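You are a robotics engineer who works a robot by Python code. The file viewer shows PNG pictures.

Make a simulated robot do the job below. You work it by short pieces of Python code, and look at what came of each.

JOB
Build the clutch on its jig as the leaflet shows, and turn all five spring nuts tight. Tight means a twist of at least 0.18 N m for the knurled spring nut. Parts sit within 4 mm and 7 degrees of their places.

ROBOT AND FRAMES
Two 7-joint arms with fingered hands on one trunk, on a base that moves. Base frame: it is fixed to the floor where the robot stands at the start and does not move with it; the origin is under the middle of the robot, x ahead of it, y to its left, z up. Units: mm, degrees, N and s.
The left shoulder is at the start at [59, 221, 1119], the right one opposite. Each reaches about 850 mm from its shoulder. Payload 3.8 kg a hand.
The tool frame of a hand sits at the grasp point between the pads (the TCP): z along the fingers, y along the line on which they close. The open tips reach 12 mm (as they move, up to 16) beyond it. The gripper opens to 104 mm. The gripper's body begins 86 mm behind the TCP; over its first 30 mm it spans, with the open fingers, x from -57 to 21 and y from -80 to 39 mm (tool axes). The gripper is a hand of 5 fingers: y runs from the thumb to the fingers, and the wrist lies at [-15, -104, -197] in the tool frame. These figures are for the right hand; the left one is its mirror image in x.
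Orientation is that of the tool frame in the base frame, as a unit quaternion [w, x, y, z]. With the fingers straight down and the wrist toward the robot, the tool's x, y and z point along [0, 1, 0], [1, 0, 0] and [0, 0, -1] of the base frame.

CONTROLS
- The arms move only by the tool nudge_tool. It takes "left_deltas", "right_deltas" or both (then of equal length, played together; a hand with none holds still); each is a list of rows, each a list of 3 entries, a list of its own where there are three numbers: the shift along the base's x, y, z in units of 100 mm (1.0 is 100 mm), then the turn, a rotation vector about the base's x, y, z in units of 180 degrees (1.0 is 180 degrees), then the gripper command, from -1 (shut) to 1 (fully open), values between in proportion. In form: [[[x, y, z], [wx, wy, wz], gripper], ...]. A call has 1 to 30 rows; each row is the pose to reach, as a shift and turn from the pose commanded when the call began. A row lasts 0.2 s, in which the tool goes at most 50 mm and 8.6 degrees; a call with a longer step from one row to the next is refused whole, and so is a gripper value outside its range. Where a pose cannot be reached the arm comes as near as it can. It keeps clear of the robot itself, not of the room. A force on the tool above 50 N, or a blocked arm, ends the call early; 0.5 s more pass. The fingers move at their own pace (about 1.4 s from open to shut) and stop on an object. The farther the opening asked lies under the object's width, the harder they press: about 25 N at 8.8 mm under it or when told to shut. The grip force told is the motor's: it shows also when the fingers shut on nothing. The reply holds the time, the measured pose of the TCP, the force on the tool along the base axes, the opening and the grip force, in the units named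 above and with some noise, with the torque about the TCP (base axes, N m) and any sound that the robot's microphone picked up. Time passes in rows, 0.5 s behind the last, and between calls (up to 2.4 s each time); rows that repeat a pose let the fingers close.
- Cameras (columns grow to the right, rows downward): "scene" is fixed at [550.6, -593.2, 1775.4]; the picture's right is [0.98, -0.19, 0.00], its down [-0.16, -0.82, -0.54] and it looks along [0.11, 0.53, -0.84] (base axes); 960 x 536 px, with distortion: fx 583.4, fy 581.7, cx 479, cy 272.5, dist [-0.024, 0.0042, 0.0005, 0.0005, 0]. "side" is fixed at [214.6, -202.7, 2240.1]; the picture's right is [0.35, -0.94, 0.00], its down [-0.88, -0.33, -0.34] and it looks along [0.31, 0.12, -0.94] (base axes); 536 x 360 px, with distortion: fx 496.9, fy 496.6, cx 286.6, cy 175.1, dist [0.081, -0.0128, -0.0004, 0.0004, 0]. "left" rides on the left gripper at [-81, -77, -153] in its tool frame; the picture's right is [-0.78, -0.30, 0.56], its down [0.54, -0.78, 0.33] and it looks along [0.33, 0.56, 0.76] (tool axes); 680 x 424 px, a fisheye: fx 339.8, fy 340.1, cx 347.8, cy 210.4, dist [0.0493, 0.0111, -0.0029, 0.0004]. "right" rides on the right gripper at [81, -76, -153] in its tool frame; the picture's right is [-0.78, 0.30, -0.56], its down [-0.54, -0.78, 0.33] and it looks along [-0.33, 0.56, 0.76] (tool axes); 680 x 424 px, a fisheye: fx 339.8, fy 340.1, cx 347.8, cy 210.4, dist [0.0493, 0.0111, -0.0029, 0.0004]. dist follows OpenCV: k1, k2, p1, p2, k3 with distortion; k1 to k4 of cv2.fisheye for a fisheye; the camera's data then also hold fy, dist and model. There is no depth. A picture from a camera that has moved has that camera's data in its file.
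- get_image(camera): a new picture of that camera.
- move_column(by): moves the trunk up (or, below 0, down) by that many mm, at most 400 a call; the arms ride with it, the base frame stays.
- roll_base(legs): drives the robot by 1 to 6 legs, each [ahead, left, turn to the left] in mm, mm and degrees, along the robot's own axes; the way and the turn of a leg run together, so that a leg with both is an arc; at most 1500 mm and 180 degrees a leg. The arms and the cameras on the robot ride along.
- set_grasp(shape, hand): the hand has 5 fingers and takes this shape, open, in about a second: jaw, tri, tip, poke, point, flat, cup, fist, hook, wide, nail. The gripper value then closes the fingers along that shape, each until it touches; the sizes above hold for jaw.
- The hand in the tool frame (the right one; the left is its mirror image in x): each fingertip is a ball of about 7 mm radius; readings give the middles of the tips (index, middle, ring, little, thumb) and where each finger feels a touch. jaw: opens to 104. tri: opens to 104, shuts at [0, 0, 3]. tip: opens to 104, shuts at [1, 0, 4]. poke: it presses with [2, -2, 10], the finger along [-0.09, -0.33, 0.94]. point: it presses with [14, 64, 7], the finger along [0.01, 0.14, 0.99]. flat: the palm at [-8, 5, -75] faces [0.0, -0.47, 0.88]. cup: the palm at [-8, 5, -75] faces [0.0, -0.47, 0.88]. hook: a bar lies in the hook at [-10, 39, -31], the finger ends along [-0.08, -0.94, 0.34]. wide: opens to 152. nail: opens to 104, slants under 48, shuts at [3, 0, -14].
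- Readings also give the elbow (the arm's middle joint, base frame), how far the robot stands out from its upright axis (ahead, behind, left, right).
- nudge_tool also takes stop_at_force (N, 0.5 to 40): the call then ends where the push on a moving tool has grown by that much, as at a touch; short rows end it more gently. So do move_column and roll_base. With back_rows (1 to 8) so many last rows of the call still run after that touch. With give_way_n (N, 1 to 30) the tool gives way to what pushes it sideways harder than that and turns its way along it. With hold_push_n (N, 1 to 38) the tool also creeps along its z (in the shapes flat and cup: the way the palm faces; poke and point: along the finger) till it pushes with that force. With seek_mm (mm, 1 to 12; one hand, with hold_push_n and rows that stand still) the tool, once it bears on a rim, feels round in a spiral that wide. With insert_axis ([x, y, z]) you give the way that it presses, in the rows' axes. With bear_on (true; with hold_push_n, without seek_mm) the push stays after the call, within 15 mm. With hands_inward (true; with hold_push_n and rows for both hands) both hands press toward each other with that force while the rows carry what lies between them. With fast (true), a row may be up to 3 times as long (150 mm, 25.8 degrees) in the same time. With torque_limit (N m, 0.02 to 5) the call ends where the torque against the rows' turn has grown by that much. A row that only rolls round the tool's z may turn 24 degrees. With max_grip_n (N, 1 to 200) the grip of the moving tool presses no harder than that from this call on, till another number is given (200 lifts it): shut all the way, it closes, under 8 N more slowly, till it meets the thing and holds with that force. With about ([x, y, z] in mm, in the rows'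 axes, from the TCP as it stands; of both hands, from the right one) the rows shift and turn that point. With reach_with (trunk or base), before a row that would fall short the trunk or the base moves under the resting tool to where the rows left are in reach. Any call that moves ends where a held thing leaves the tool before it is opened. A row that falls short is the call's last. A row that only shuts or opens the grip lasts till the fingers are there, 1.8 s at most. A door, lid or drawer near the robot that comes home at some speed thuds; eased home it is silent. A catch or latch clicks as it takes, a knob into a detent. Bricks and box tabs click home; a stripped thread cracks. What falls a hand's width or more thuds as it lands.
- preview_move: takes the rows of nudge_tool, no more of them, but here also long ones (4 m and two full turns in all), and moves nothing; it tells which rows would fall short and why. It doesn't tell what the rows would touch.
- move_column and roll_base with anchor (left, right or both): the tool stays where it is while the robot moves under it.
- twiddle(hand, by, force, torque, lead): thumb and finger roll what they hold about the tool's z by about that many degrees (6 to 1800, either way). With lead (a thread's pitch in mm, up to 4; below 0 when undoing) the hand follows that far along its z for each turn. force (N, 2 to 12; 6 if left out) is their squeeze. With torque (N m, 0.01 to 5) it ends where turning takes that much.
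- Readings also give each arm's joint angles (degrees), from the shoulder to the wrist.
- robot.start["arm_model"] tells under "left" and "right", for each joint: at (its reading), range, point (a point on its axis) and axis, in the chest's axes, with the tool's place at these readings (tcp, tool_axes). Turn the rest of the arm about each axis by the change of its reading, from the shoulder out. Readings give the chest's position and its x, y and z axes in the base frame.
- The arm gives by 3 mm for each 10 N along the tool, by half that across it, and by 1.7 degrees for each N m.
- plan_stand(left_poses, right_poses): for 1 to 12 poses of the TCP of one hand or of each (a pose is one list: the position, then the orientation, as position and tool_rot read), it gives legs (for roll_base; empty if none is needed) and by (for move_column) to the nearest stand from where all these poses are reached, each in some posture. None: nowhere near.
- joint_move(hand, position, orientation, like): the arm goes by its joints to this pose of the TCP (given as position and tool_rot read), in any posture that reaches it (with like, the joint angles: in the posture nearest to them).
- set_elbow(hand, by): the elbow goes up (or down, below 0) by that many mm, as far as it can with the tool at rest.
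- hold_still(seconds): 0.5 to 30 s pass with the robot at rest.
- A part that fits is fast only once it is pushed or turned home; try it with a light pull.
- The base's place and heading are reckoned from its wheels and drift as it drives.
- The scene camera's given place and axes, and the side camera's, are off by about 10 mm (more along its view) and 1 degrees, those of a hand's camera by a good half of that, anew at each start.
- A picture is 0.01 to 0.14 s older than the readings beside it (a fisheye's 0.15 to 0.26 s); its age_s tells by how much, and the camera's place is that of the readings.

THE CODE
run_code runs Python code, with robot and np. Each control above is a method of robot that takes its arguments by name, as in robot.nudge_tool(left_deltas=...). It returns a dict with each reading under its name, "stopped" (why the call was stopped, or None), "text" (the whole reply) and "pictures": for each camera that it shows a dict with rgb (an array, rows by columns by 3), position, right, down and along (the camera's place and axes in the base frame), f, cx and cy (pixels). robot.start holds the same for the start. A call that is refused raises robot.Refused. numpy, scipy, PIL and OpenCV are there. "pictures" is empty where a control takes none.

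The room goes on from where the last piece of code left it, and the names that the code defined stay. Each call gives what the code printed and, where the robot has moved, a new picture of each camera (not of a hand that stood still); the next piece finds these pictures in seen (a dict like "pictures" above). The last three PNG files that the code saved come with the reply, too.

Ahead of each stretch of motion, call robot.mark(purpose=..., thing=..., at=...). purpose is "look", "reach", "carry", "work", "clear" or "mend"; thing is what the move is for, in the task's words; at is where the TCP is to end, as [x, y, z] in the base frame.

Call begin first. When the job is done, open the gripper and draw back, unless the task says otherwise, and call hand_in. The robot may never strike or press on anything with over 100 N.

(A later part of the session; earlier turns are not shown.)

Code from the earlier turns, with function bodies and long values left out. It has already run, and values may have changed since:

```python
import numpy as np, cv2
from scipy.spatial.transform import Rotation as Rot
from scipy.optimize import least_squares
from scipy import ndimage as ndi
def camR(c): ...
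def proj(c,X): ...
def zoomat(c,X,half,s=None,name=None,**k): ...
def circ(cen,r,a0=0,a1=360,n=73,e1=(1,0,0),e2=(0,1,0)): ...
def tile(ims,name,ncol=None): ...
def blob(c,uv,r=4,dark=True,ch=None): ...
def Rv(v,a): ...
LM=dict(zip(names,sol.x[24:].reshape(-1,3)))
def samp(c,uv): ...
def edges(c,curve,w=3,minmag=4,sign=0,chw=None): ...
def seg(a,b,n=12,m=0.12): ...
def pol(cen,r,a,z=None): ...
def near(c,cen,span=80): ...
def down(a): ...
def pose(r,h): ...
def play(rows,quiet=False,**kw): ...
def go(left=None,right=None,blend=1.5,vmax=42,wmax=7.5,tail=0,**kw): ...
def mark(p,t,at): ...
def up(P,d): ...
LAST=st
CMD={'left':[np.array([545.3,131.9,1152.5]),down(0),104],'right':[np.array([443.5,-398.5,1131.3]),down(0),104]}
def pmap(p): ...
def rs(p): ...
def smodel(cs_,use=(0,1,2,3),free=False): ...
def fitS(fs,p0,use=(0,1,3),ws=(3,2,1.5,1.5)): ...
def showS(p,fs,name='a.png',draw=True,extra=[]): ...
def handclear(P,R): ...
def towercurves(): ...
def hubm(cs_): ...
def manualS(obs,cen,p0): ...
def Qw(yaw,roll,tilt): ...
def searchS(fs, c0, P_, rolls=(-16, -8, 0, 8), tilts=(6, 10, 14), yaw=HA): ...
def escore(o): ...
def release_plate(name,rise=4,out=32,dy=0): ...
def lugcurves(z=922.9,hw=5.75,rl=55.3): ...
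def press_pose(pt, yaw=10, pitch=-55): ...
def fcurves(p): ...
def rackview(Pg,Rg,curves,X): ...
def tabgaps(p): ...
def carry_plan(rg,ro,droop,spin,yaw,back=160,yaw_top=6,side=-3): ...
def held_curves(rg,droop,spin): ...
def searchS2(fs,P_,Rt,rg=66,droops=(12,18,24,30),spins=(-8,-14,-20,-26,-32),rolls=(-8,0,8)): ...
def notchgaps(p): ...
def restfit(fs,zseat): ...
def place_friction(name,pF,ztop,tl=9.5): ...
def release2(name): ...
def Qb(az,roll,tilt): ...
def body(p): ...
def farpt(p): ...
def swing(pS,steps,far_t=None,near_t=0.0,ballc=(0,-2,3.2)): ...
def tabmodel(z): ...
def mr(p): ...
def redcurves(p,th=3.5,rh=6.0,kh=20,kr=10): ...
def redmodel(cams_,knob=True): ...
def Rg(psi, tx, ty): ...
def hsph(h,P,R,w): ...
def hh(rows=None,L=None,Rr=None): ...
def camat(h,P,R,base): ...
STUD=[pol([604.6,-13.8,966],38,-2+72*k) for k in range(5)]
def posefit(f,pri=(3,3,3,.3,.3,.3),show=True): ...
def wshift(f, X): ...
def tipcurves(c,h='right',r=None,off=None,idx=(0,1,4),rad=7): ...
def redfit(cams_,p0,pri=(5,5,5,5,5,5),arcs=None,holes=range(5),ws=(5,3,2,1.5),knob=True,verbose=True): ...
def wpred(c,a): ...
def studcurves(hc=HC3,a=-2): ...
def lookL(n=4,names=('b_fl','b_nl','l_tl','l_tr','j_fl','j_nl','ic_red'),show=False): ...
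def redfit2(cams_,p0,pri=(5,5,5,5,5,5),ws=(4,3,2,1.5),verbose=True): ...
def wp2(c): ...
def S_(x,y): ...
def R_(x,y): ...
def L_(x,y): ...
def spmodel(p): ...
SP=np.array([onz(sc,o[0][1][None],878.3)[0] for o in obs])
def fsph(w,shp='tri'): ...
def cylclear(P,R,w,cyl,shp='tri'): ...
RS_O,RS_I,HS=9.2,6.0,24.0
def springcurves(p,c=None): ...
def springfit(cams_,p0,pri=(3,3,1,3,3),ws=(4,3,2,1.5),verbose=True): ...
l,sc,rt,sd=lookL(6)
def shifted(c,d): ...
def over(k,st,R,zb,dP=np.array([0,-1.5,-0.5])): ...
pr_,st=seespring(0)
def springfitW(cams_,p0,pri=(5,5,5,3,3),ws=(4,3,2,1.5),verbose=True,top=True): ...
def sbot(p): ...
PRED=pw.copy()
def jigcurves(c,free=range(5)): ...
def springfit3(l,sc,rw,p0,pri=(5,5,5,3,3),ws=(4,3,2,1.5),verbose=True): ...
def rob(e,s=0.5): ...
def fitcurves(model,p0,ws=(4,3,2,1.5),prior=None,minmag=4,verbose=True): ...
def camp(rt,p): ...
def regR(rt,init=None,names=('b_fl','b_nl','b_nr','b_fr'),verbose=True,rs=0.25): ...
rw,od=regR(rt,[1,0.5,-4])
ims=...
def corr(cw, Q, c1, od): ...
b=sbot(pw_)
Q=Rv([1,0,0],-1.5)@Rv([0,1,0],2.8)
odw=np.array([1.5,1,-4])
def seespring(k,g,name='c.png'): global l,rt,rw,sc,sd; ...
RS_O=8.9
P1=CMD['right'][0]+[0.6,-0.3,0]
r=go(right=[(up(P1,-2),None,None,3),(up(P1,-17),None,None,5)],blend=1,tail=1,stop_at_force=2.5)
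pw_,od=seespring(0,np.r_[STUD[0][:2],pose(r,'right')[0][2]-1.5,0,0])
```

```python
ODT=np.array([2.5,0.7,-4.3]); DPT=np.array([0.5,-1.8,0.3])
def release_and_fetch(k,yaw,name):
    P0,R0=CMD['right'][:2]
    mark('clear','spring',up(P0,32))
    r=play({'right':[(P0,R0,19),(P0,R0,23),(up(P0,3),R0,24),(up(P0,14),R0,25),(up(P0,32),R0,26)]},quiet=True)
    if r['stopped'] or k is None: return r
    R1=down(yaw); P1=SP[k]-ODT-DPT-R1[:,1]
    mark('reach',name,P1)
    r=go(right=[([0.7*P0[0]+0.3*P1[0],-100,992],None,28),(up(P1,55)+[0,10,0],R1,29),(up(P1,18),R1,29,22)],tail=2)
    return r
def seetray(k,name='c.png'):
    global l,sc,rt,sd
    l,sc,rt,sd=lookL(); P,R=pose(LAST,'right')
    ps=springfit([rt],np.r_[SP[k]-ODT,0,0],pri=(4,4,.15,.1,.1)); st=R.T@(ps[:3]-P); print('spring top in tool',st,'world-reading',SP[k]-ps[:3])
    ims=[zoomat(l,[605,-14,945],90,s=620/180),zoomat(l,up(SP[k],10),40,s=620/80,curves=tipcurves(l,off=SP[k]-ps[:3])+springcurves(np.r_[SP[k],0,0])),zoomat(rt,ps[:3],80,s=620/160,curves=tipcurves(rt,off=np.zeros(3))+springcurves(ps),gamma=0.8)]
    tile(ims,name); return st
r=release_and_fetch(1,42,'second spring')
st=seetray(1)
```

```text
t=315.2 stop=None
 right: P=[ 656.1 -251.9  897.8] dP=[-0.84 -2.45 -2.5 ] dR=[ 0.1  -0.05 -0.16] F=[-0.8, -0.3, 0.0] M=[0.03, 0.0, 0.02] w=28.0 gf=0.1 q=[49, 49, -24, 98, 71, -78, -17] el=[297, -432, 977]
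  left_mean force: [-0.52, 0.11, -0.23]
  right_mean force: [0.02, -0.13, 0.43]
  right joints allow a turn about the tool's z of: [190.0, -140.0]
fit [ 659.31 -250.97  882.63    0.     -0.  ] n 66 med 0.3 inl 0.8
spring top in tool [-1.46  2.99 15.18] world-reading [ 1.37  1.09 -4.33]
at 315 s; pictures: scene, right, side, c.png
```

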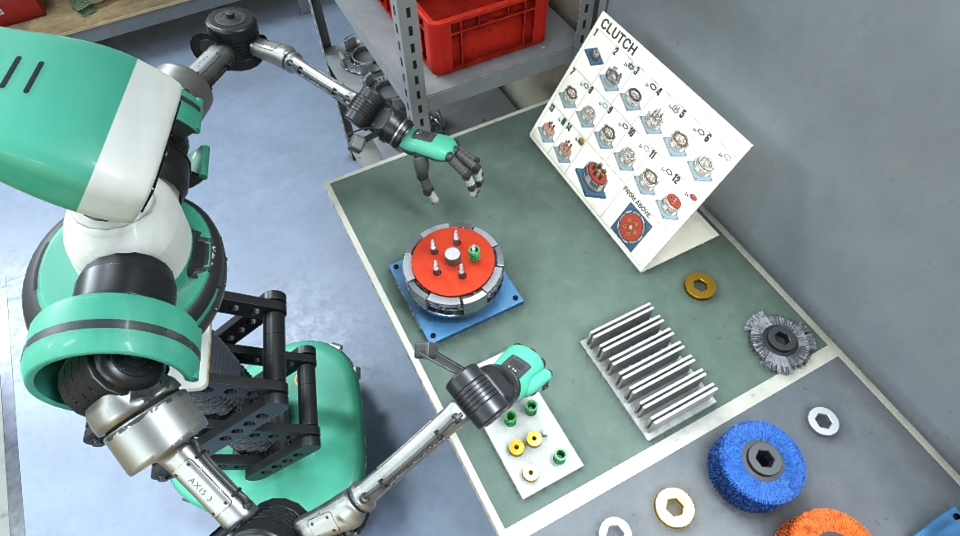

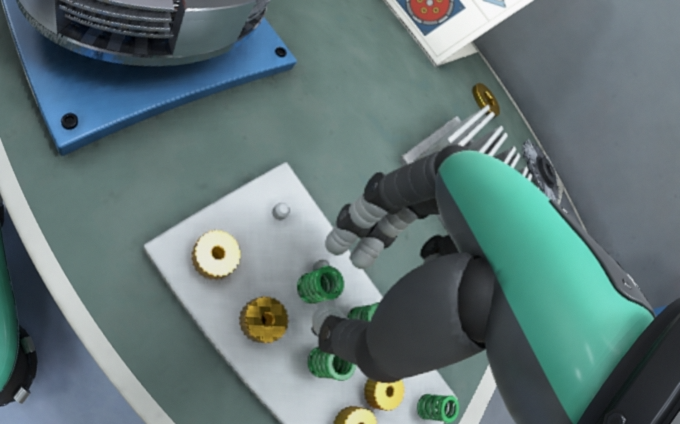

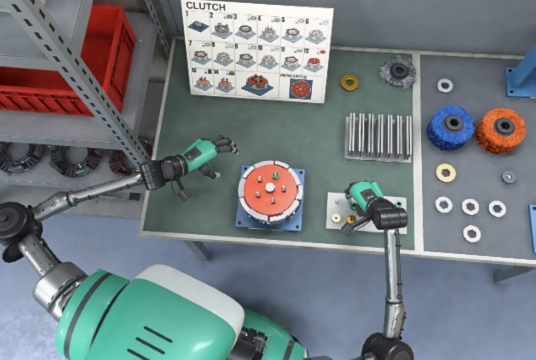

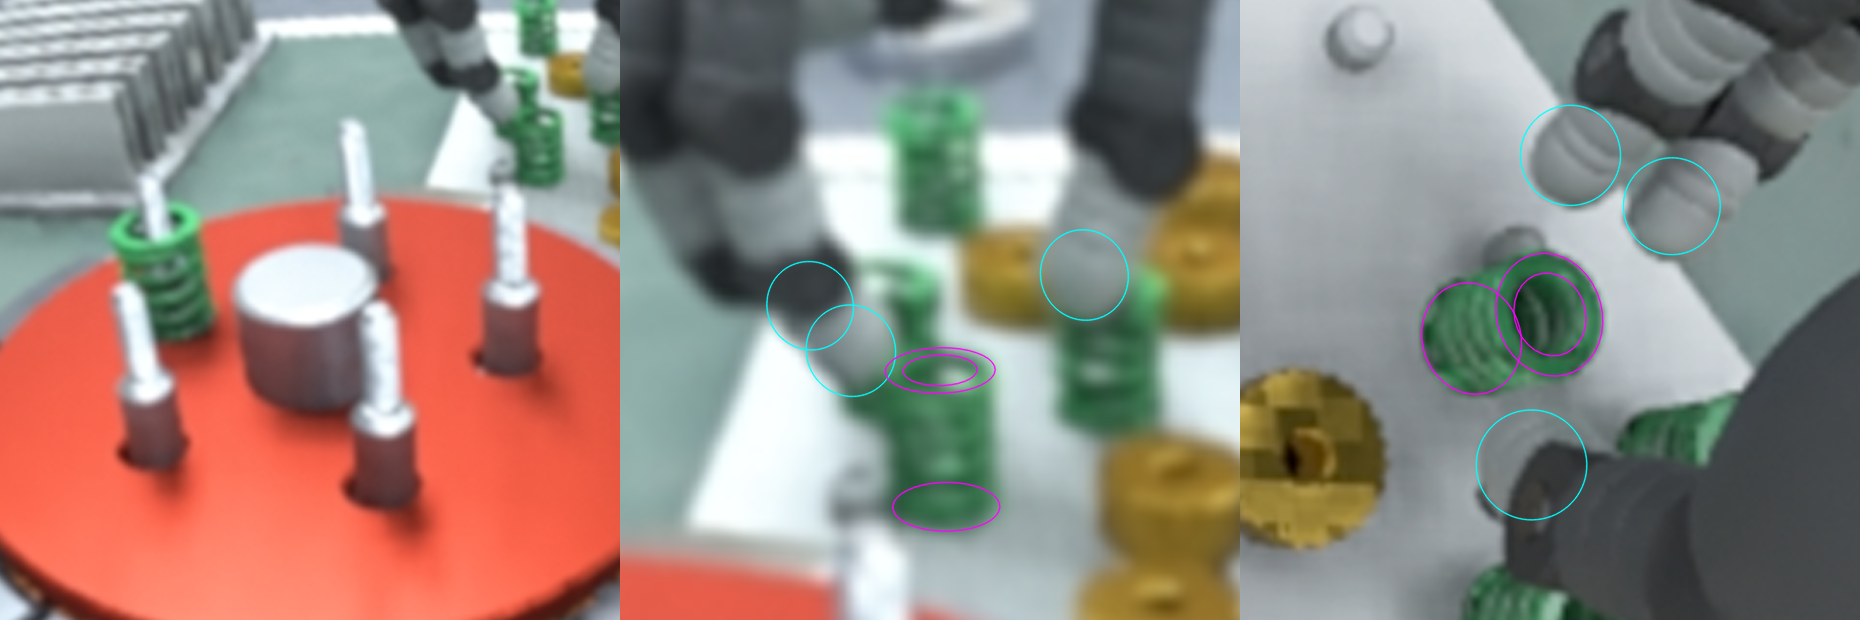

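```python
WC=np.array([0.2,-1.2,-1.4])
def pick_and_hover(st,j,name,yaw=None):
    R1=CMD['right'][1]; P1=CMD['right'][0]+R1@(st-np.array([0,0.8,-1.0]))
    r=go(right=[(up(P1,9),None,None,10),(P1,None,27,10)],blend=1,quiet=True)
    r=play({'right':[(P1,R1,22),(P1,R1,6),(P1,R1,6)]},max_grip_n=6)
    t=r.get('right_touch')
    if r['stopped'] or not(9<r['right_width']<20) or t is None or sum(x is not None for x in t)<3: print('check grip'); return None
    R2=R1 if yaw is None else down(yaw)
    Pv=np.r_[STUD[j][:2],971+HS]-R2@np.array([-0.5,0.5,-1])-WC
    mark('carry',name,up(Pv,-38))
    r=go(right=[(up(P1,22),None,None,14),(P1+[0,12,60],None,None),([0.8*Pv[0]+0.2*P1[0],-110,1000],R2,None),(up(Pv,6),None,None),(Pv,None,None,10)],tail=2)
    return seespring(j,np.r_[STUD[j][:2],971+HS,0,0])
o=pick_and_hover(st,1,'second spring')
```

```text
t=318.2 stop=None
 right: P=[ 659.4 -250.   883.2] dP=[-0.15 -0.94 -0.92] dR=[ 0.1  -0.05 -0.16] F=[-0.6, 0.1, 0.5] M=[0.01, -0.02, -0.01] w=12.1 gf=6.0 q=[48, 48, -24, 97, 70, -77, -18] el=[296, -428, 971]
  left_mean force: [-0.12, 0.2, 0.01]
  right_mean force: [-0.08, 0.12, 0.22]
  right_touch: [[5.7, 8.0, 4.0], [-5.6, 7.9, 3.2], None, None, [-0.5, -9.4, 2.4]]
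  right joints allow a turn about the tool's z of: [190.0, -140.0]
t=321.2 stop=None
 right: P=[616.7  22.2 993.9] dP=[ 0.01 -0.95 -1.5 ] dR=[ 0.06 -0.15 -0.16] F=[-0.1, -0.6, -1.0] M=[-0.01, 0.0, 0.02] w=12.0 gf=5.9 q=[72, 18, -45, 102, 52, -92, 18] el=[412, -292, 1000]
  left_mean force: [-0.56, 0.03, -0.31]
  right_mean force: [-0.27, 0.13, 0.07]
  right_touch: [[4.6, 7.7, 3.2], [-5.8, 7.5, 4.3], None, None, [-0.3, -8.9, 3.5]]
  right joints allow a turn about the tool's z of: [150.0, -110.0]
regR [-0.43 -0.81  0.04  0.    0.01  0.01  0.09] n 79 med 0.09 bolts [[-0.1, 0.0]]
fit [612.69  21.84 996.18   1.03   0.81] n 65 med 0.3 inl 0.72
bottom [612.36  22.27 972.19] offset [-5.24  0.36] tilt [1.03 0.81] top in tool [ 2.68 -2.35 -2.28]
at 321 s; pictures: scene, right, side, c.png
```

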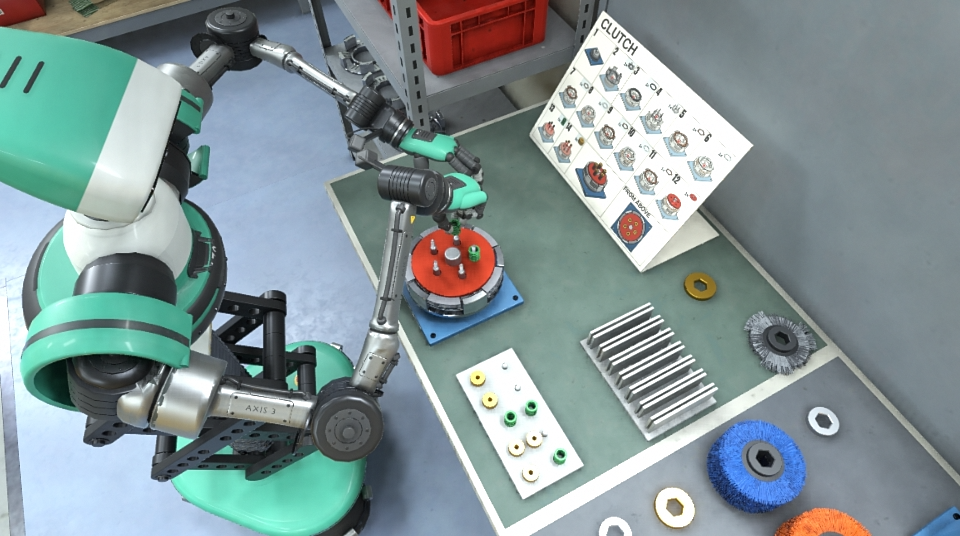

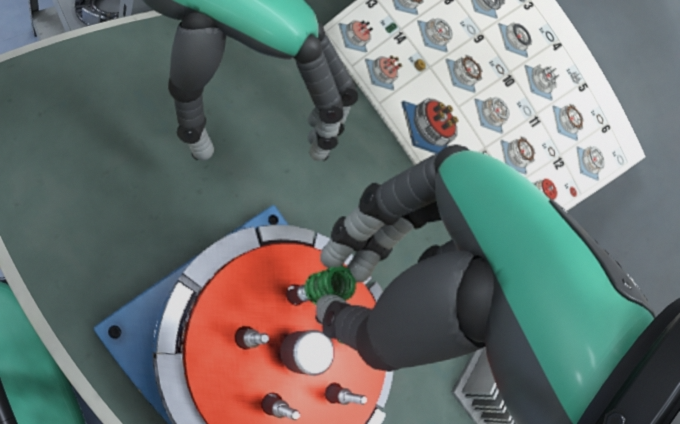

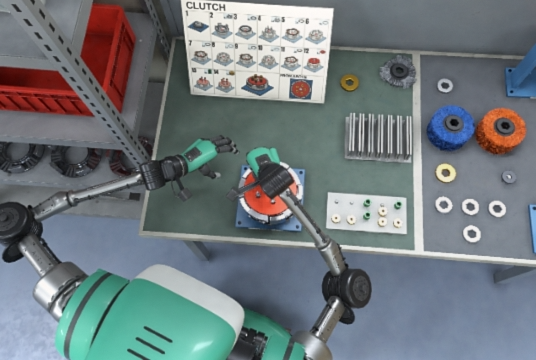

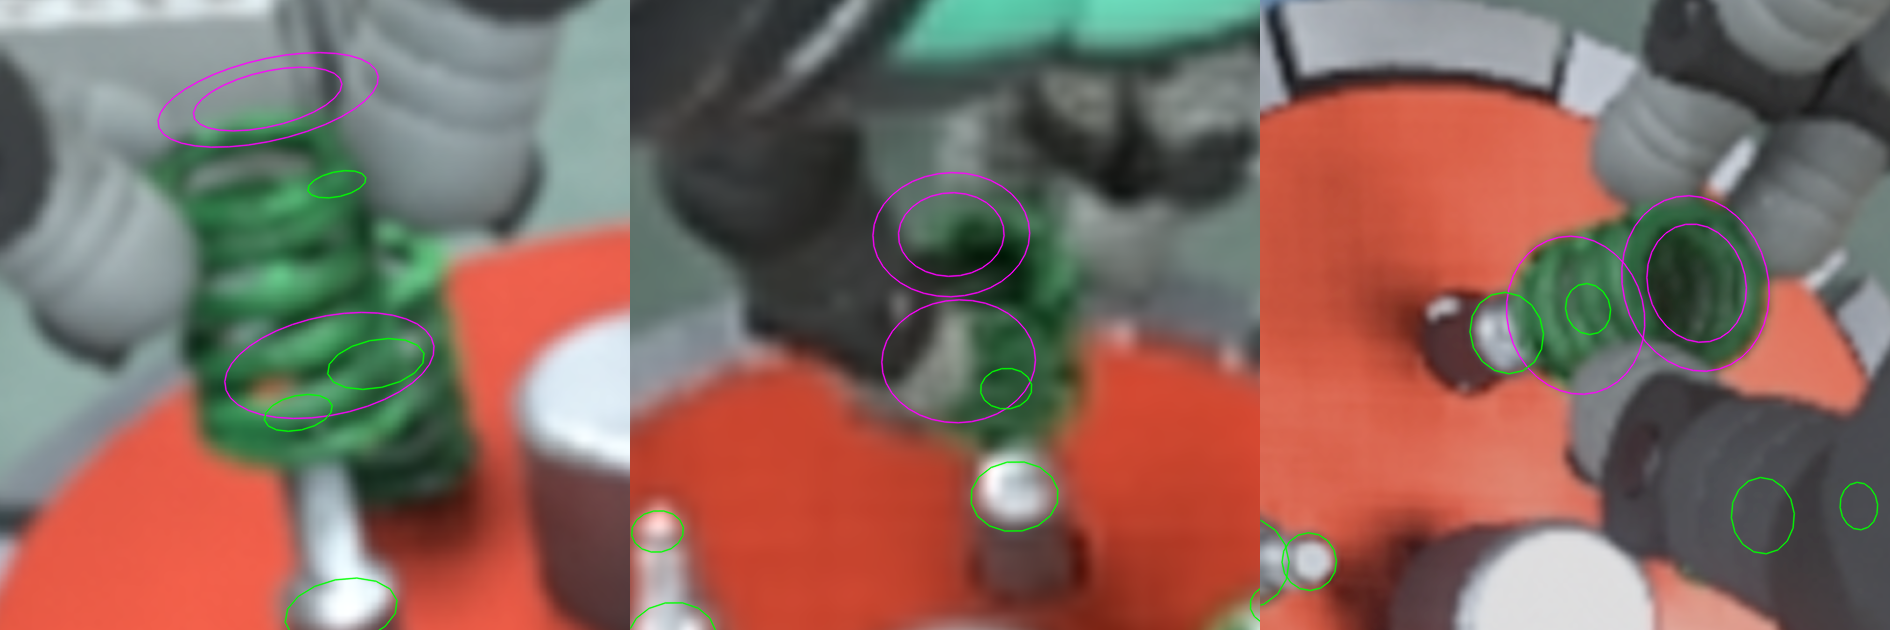

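```python
def green(c):
    f=c['rgb'].astype(np.float32); g=(f[...,1]-np.maximum(f[...,0],f[...,2]))/(f[...,1]+12)
    return g
def seespring(k,g,name='c.png',new=True):
    global l,sc,rt,sd,rw,od
    if new: l,sc,rt,sd=lookL(); rw,od=regR(rt,[0,1,-1],verbose=False)
    # coarse search: ring of green at top and bottom in the left and right views
    best=None; P,R=pose(LAST,'right'); G={id(c):cv2.GaussianBlur(green(c),(0,0),0.6) for c in (l,rw,sc)}
    def gs(c,X):
        u=proj(c,X); return np.clip(ndi.map_coordinates(G[id(c)],[u[:,1],u[:,0]],order=1,mode='nearest'),0,0.25)
    T_={}
    for c in (l,rw,sc):
        a0,a1=near(c,g[:3],90)
        def outl(e): return np.r_[circ([0,0,e-1],RS_O+e,a0+180,a1+180,12),circ([0,0,-HS-e+1],RS_O+e,a0,a1,12),seg(pol([0,0,0],RS_O+e,a0),pol([0,0,-HS],RS_O+e,a0),6),seg(pol([0,0,0],RS_O+e,a1),pol([0,0,-HS],RS_O+e,a1),6)]
        T_[id(c)]=(outl(-1.2),outl(1.2))
    D=np.array([[x,y,z] for x in np.arange(-5,5.1,1) for y in np.arange(-5,5.1,1) for z in np.arange(-7,7.1,1)])+g[:3]; S=0
    for c,wt in ((l,1),(rw,1),(sc,.5)):
        a,b=T_[id(c)]; S=S+wt*(gs(c,(D[:,None]+a[None]).reshape(-1,3))-gs(c,(D[:,None]+b[None]).reshape(-1,3))).reshape(len(D),-1).mean(1)
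    g=np.r_[D[S.argmax()],0,0]
    pw_=springfit3(l,sc,rw,g,pri=(1.5,1.5,1.5,3,3),ws=(2,1.5)); b=sbot(pw_)
    print('coarse',g[:3],'bottom',b,'offset',(b-STUD[k])[:2],'tilt',pw_[3:],'top-CMD',pw_[:3]-CMD['right'][0])
    ims=[zoomat(l,pw_[:3]-[0,0,20],45,s=7,curves=springcurves(pw_)+studcurves()),zoomat(sc,pw_[:3]-[0,0,15],21,s=15,curves=springcurves(pw_)+studcurves()),zoomat(rw,pw_[:3]-[0,0,25],63,s=5,curves=springcurves(pw_)+studcurves(),gamma=0.8)]
    tile(ims,name); return pw_,od
pw_,od=seespring(1,np.r_[STUD[1][:2],993,0,0])
```

```text
fit [616.97  21.91 989.64   0.06   3.1 ] n 97 med 0.27 inl 0.69
coarse [616.6   21.91 991.  ] bottom [615.68  21.94 965.67] offset [-1.92  0.03] tilt [0.06 3.1 ] top-CMD [ 0.28 -1.23 -5.76]
at 321 s; pictures: c.png
```

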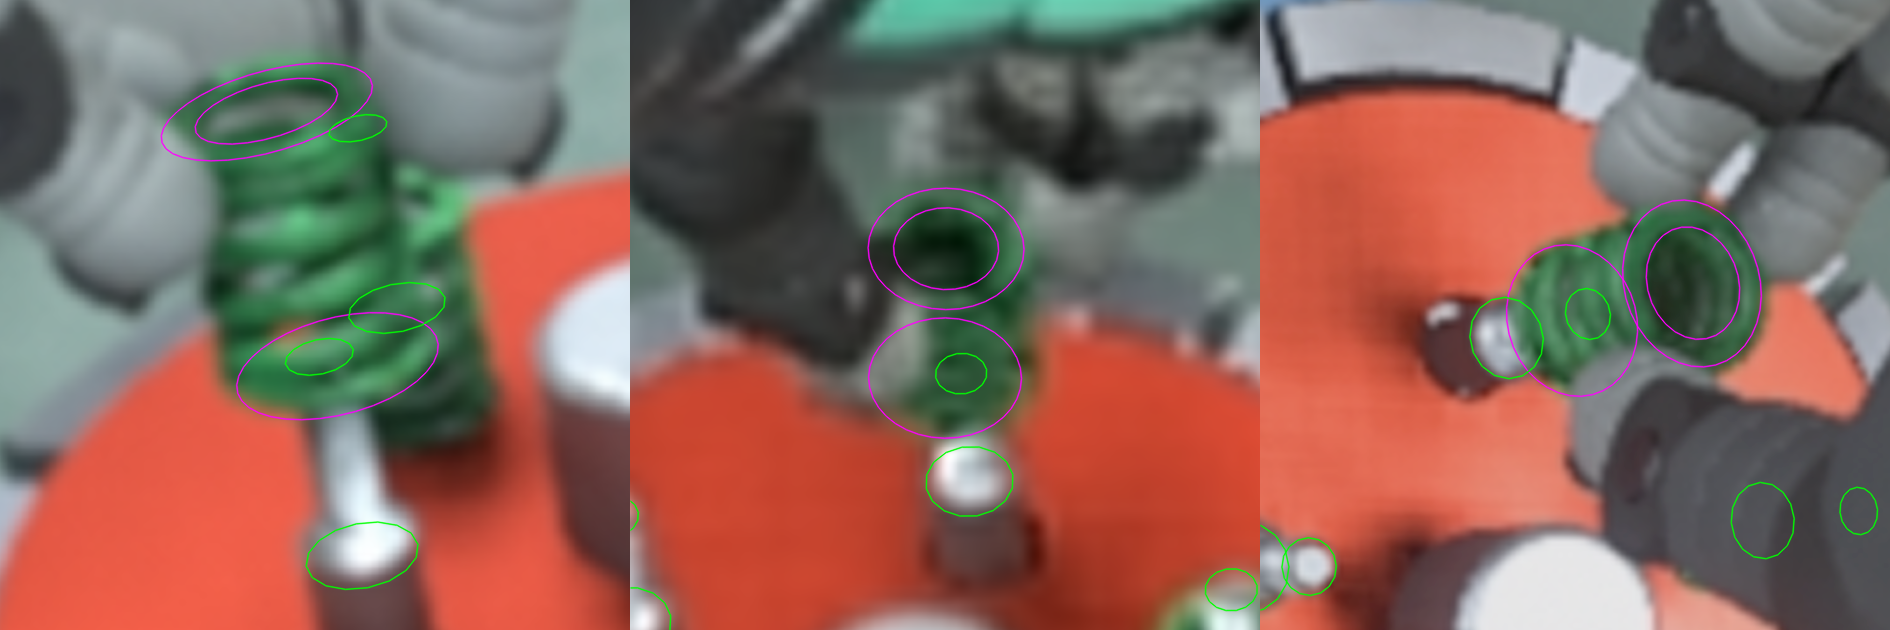

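```python
def slide(j,dxy,zb_now,zb=933):
    P1=CMD['right'][0]+[dxy[0],dxy[1],0]
    r=go(right=[(up(P1,-1),None,None,3),(up(P1,zb-zb_now),None,None,5)],blend=1,tail=1,stop_at_force=2.5)
    return r,seespring(j,np.r_[STUD[j][:2],zb+HS+2,0,0])
r,(pw_,od)=slide(1,(0.6,0),966.3)
```

```text
t=323.2 stop=None
 right: P=[616.1  23.4 963.2] dP=[-1.19  0.25  1.1 ] dR=[ 0.06 -0.15 -0.16] F=[-0.2, -1.0, -0.4] M=[0.02, -0.03, 0.02] w=12.1 gf=6.3 q=[69, 20, -47, 104, 51, -89, 19] el=[405, -302, 989]
  right_touch: [[5.2, 8.0, 4.5], [-5.8, 8.1, 3.2], None, None, [0.3, -8.8, 3.2]]
  right joints allow a turn about the tool's z of: [160.0, -120.0]
fit [616.92  23.22 959.27  -0.63   1.65] n 98 med 0.28 inl 0.69
coarse [616.6   22.91 961.  ] bottom [616.23  22.96 935.28] offset [-1.36  1.05] tilt [-0.63  1.65] top-CMD [-0.37  0.08 -2.83]
at 323 s; pictures: scene, right, side, c.png
```

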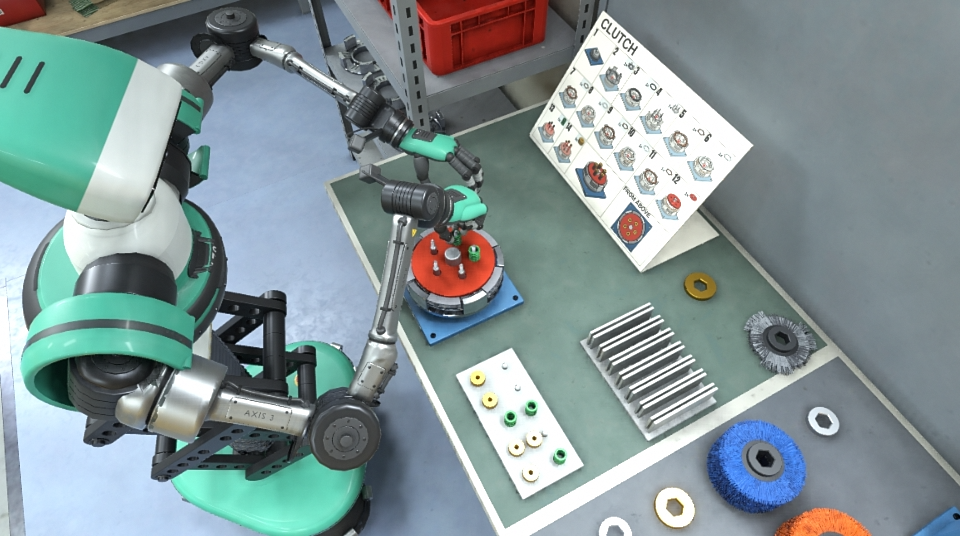

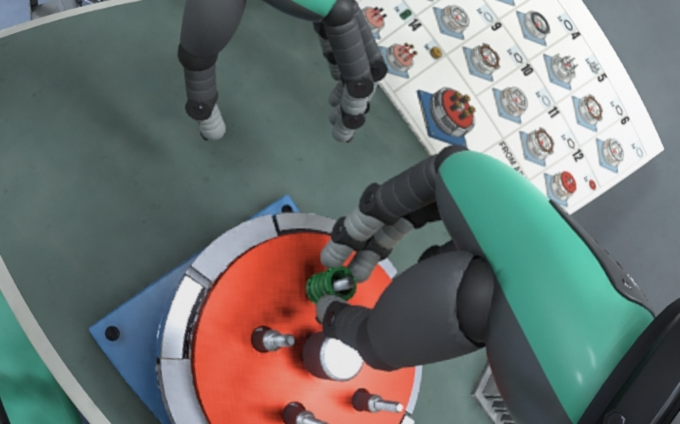

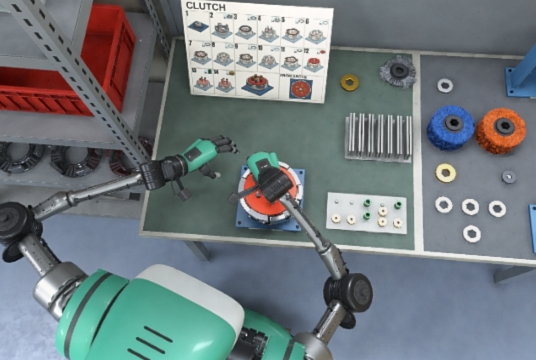

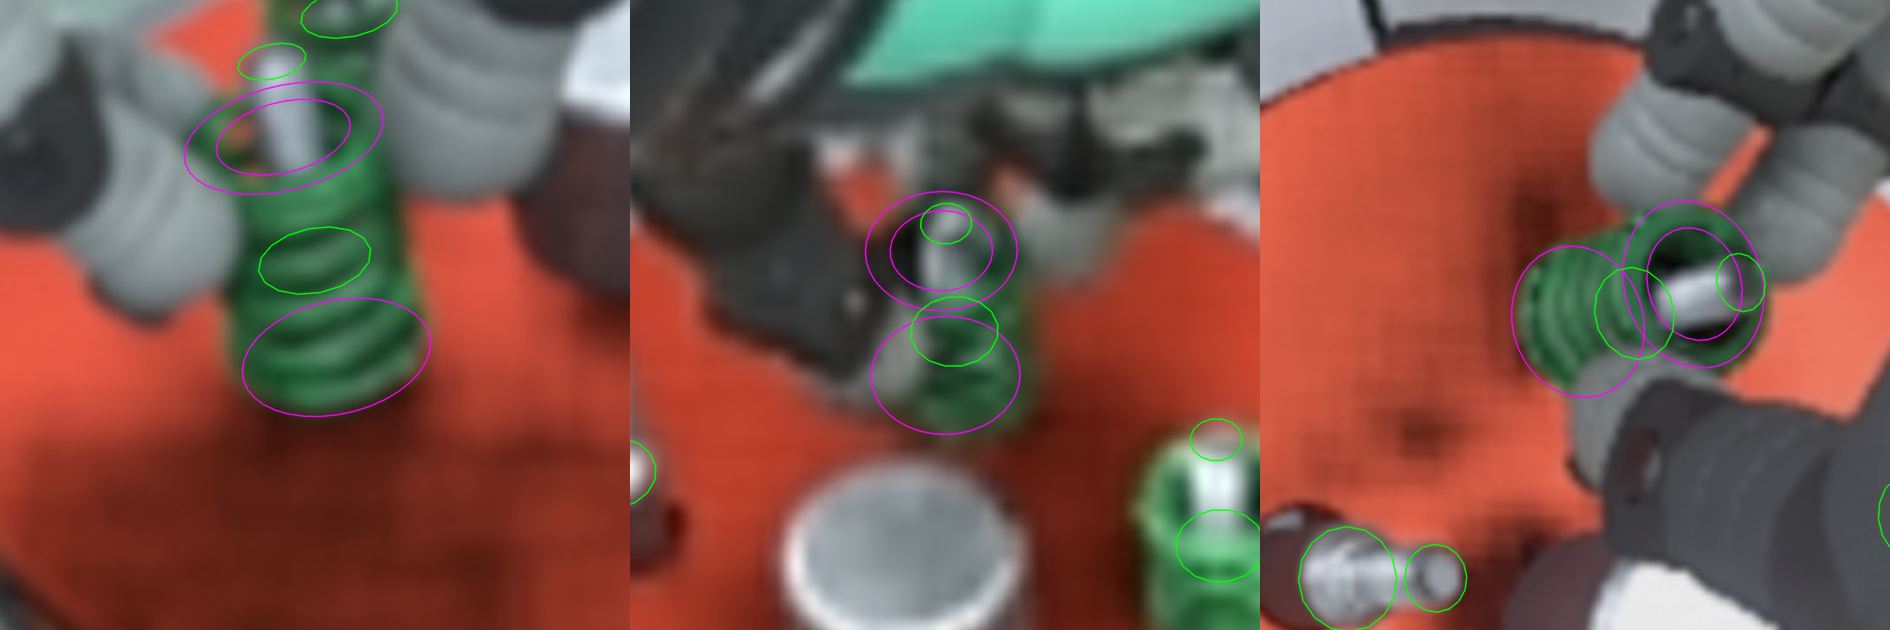

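```python
ODT=np.array([1.8,0.9,-4.3]); DPT=np.array([-0.3,-1.8,-1.0]); WC=np.array([0.2,-0.8,-4.5])
r=release_and_fetch(2,58,'third spring')
st=seetray(2)
```

```text
t=328.4 stop=None
 right: P=[ 681.  -282.8  902.2] dP=[-1.81 -0.55  0.6 ] dR=[-0.11  0.03 -0.05] F=[-0.9, -0.2, 0.6] M=[-0.01, -0.01, -0.03] w=28.0 gf=0.0 q=[58, 45, -25, 80, 80, -86, -42] el=[329, -417, 991]
  left_mean force: [0.02, -0.35, -0.09]
  right_mean force: [0.14, 0.09, 0.02]
  right joints allow a turn about the tool's z of: [120.0, -60.0]
fit [ 682.92 -281.16  882.63    0.      0.01] n 66 med 0.37 inl 0.71
spring top in tool [-0.74  2.45 19.56] world-reading [ 1.92 -1.14 -4.33]
at 328 s; pictures: scene, right, side, c.png
```

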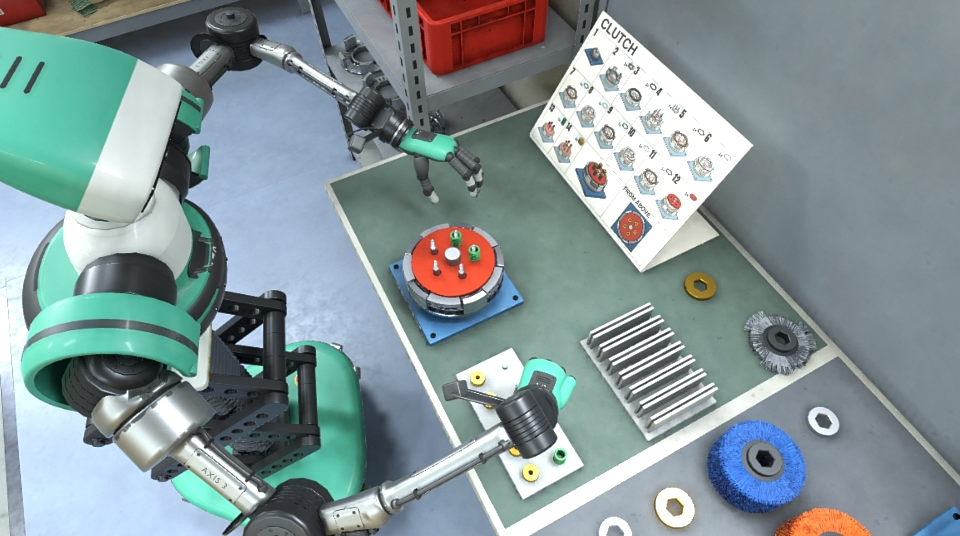

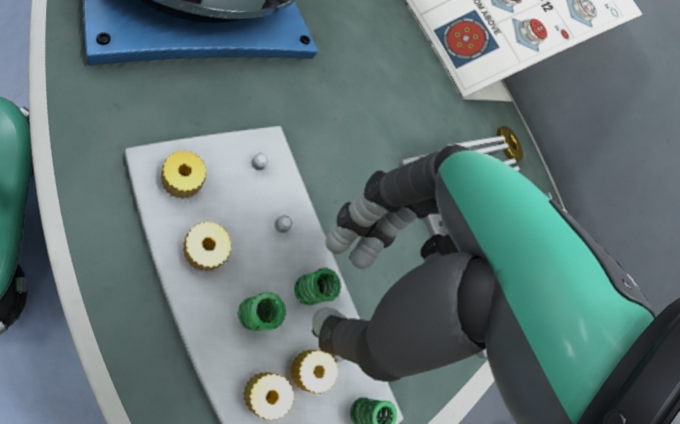

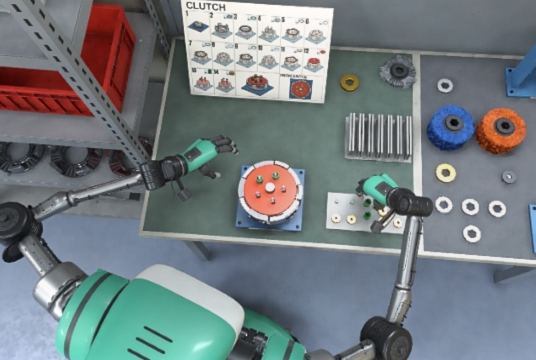

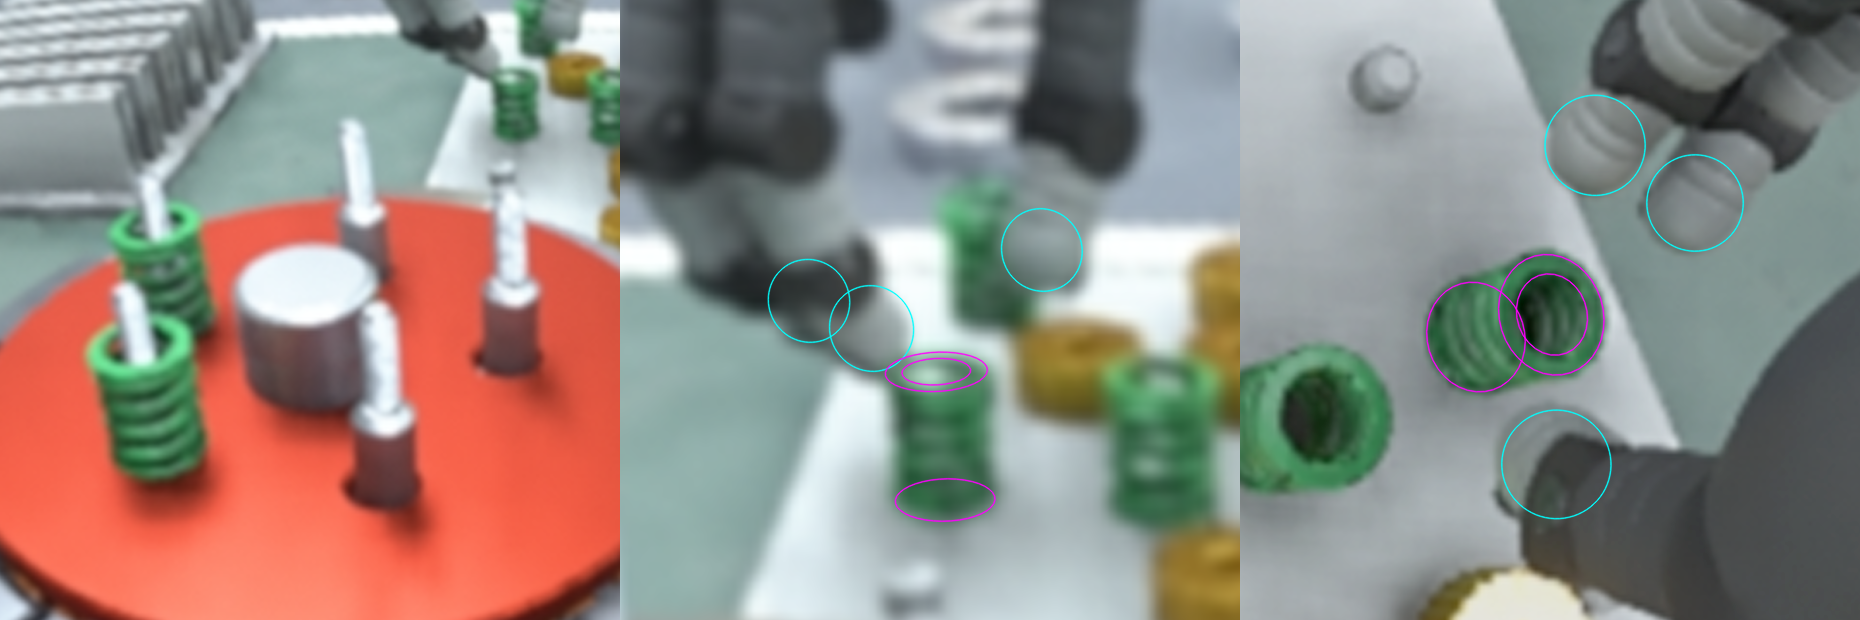

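```python
o=pick_and_hover(st+[0,0,0.7],4,'third spring',yaw=42)
```

```text
t=331.5 stop=None
 right: P=[ 683.8 -283.7  881.2] dP=[-0.52 -2.45  0.86] dR=[-0.11  0.03 -0.05] F=[-0.1, -0.5, -0.1] M=[-0.01, -0.03, -0.01] w=13.0 gf=6.2 q=[56, 44, -25, 79, 79, -84, -44] el=[328, -413, 982]
  left_mean force: [0.03, -0.09, -0.06]
  right_mean force: [0.01, 0.02, 0.03]
  right_touch: [[6.1, 8.5, 3.7], [-4.5, 7.8, 4.4], None, None, [0.0, -8.8, 3.5]]
  right joints allow a turn about the tool's z of: [120.0, -70.0]
t=334.3 stop=None
 right: P=[613.7 -51.3 998.6] dP=[-0.47 -1.81  0.1 ] dR=[ 0.26  0.01 -0.05] F=[-0.3, 0.0, -0.6] M=[0.0, 0.01, 0.02] w=12.4 gf=5.8 q=[69, 29, -39, 108, 60, -92, 14] el=[390, -348, 997]
  left_mean force: [-0.13, -0.13, -0.09]
  right_mean force: [0.28, 0.6, -0.35]
  right_touch: [[5.8, 8.6, 3.7], [-6.0, 9.3, 3.8], None, None, [-0.2, -8.8, 3.5]]
  right joints allow a turn about the tool's z of: [180.0, -140.0]
fit [614.33 -49.64 996.62  -0.38   1.94] n 77 med 0.39 inl 0.56
coarse [614.07 -49.33 998.  ] bottom [613.52 -49.8  972.63] offset [-1.56  0.53] tilt [-0.38  1.94] top-CMD [ 0.16 -0.15 -1.88]
at 334 s; pictures: scene, right, side, c.png
```

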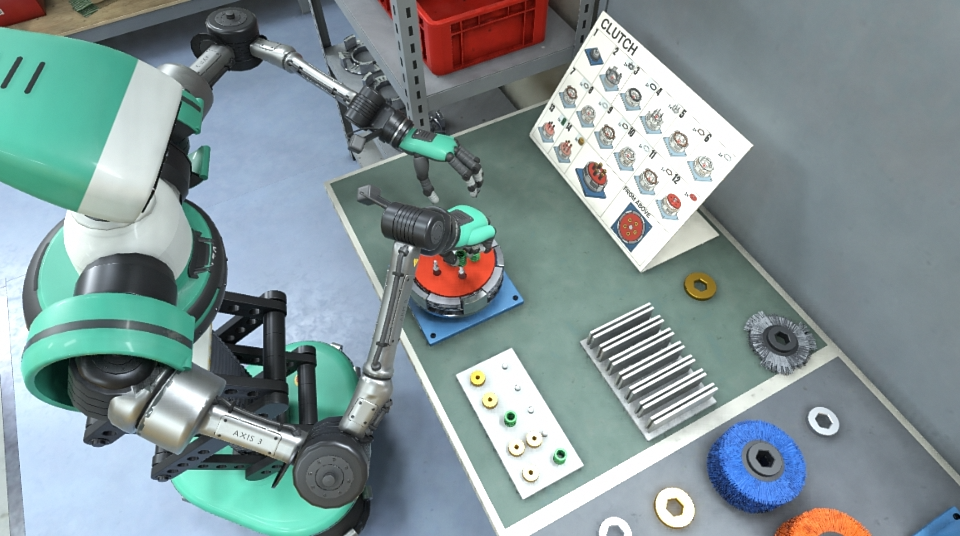

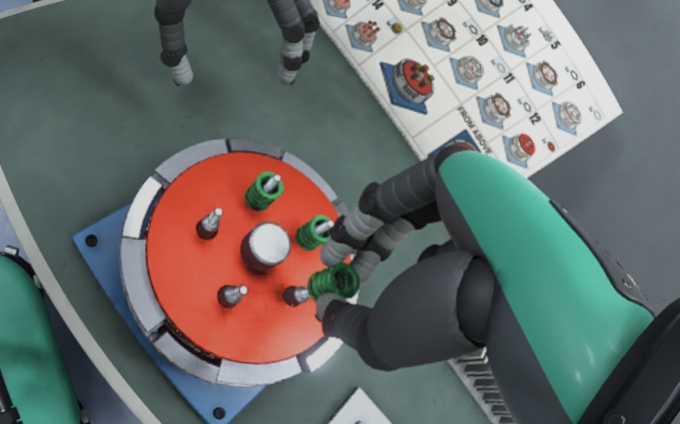

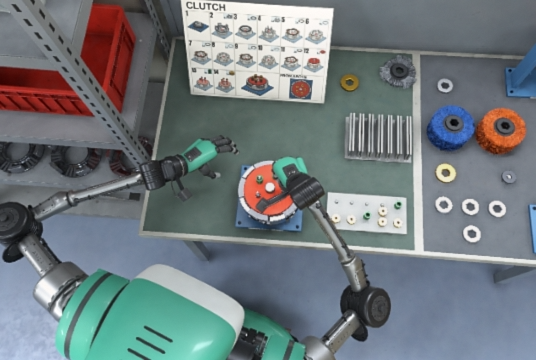

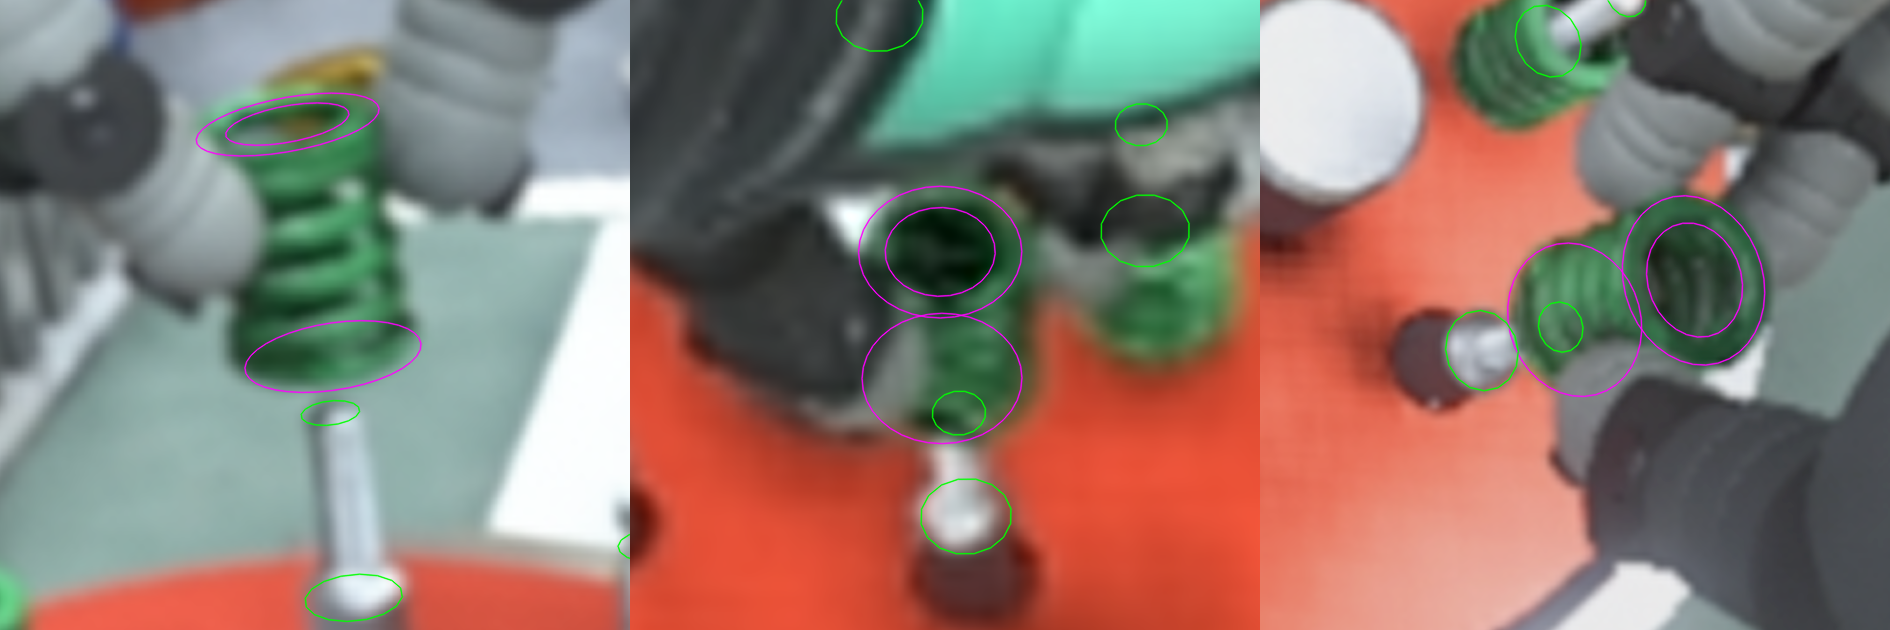

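```python
r,(pw_,od)=slide(4,(0.3,0),972.8,zb=934)
```

```text
t=336.6 stop=None
 right: P=[612.6 -52.  959.7] dP=[-1.87 -2.51 -0.  ] dR=[ 0.26  0.01 -0.05] F=[0.4, 0.2, -0.9] M=[0.02, -0.03, 0.02] w=12.5 gf=6.0 q=[64, 31, -41, 110, 57, -88, 13] el=[375, -356, 981]
  right_touch: [[6.0, 9.2, 4.4], [-6.0, 8.7, 3.9], None, None, [0.2, -8.7, 2.5]]
  right joints allow a turn about the tool's z of: [170.0, -170.0]
fit [613.81 -50.33 956.85   0.82   2.54] n 73 med 0.21 inl 0.73
coarse [614.07 -50.33 958.  ] bottom [612.74 -49.99 932.88] offset [-2.33  0.34] tilt [0.82 2.54] top-CMD [-0.66 -0.84 -2.85]
at 337 s; pictures: scene, right, side, c.png
```

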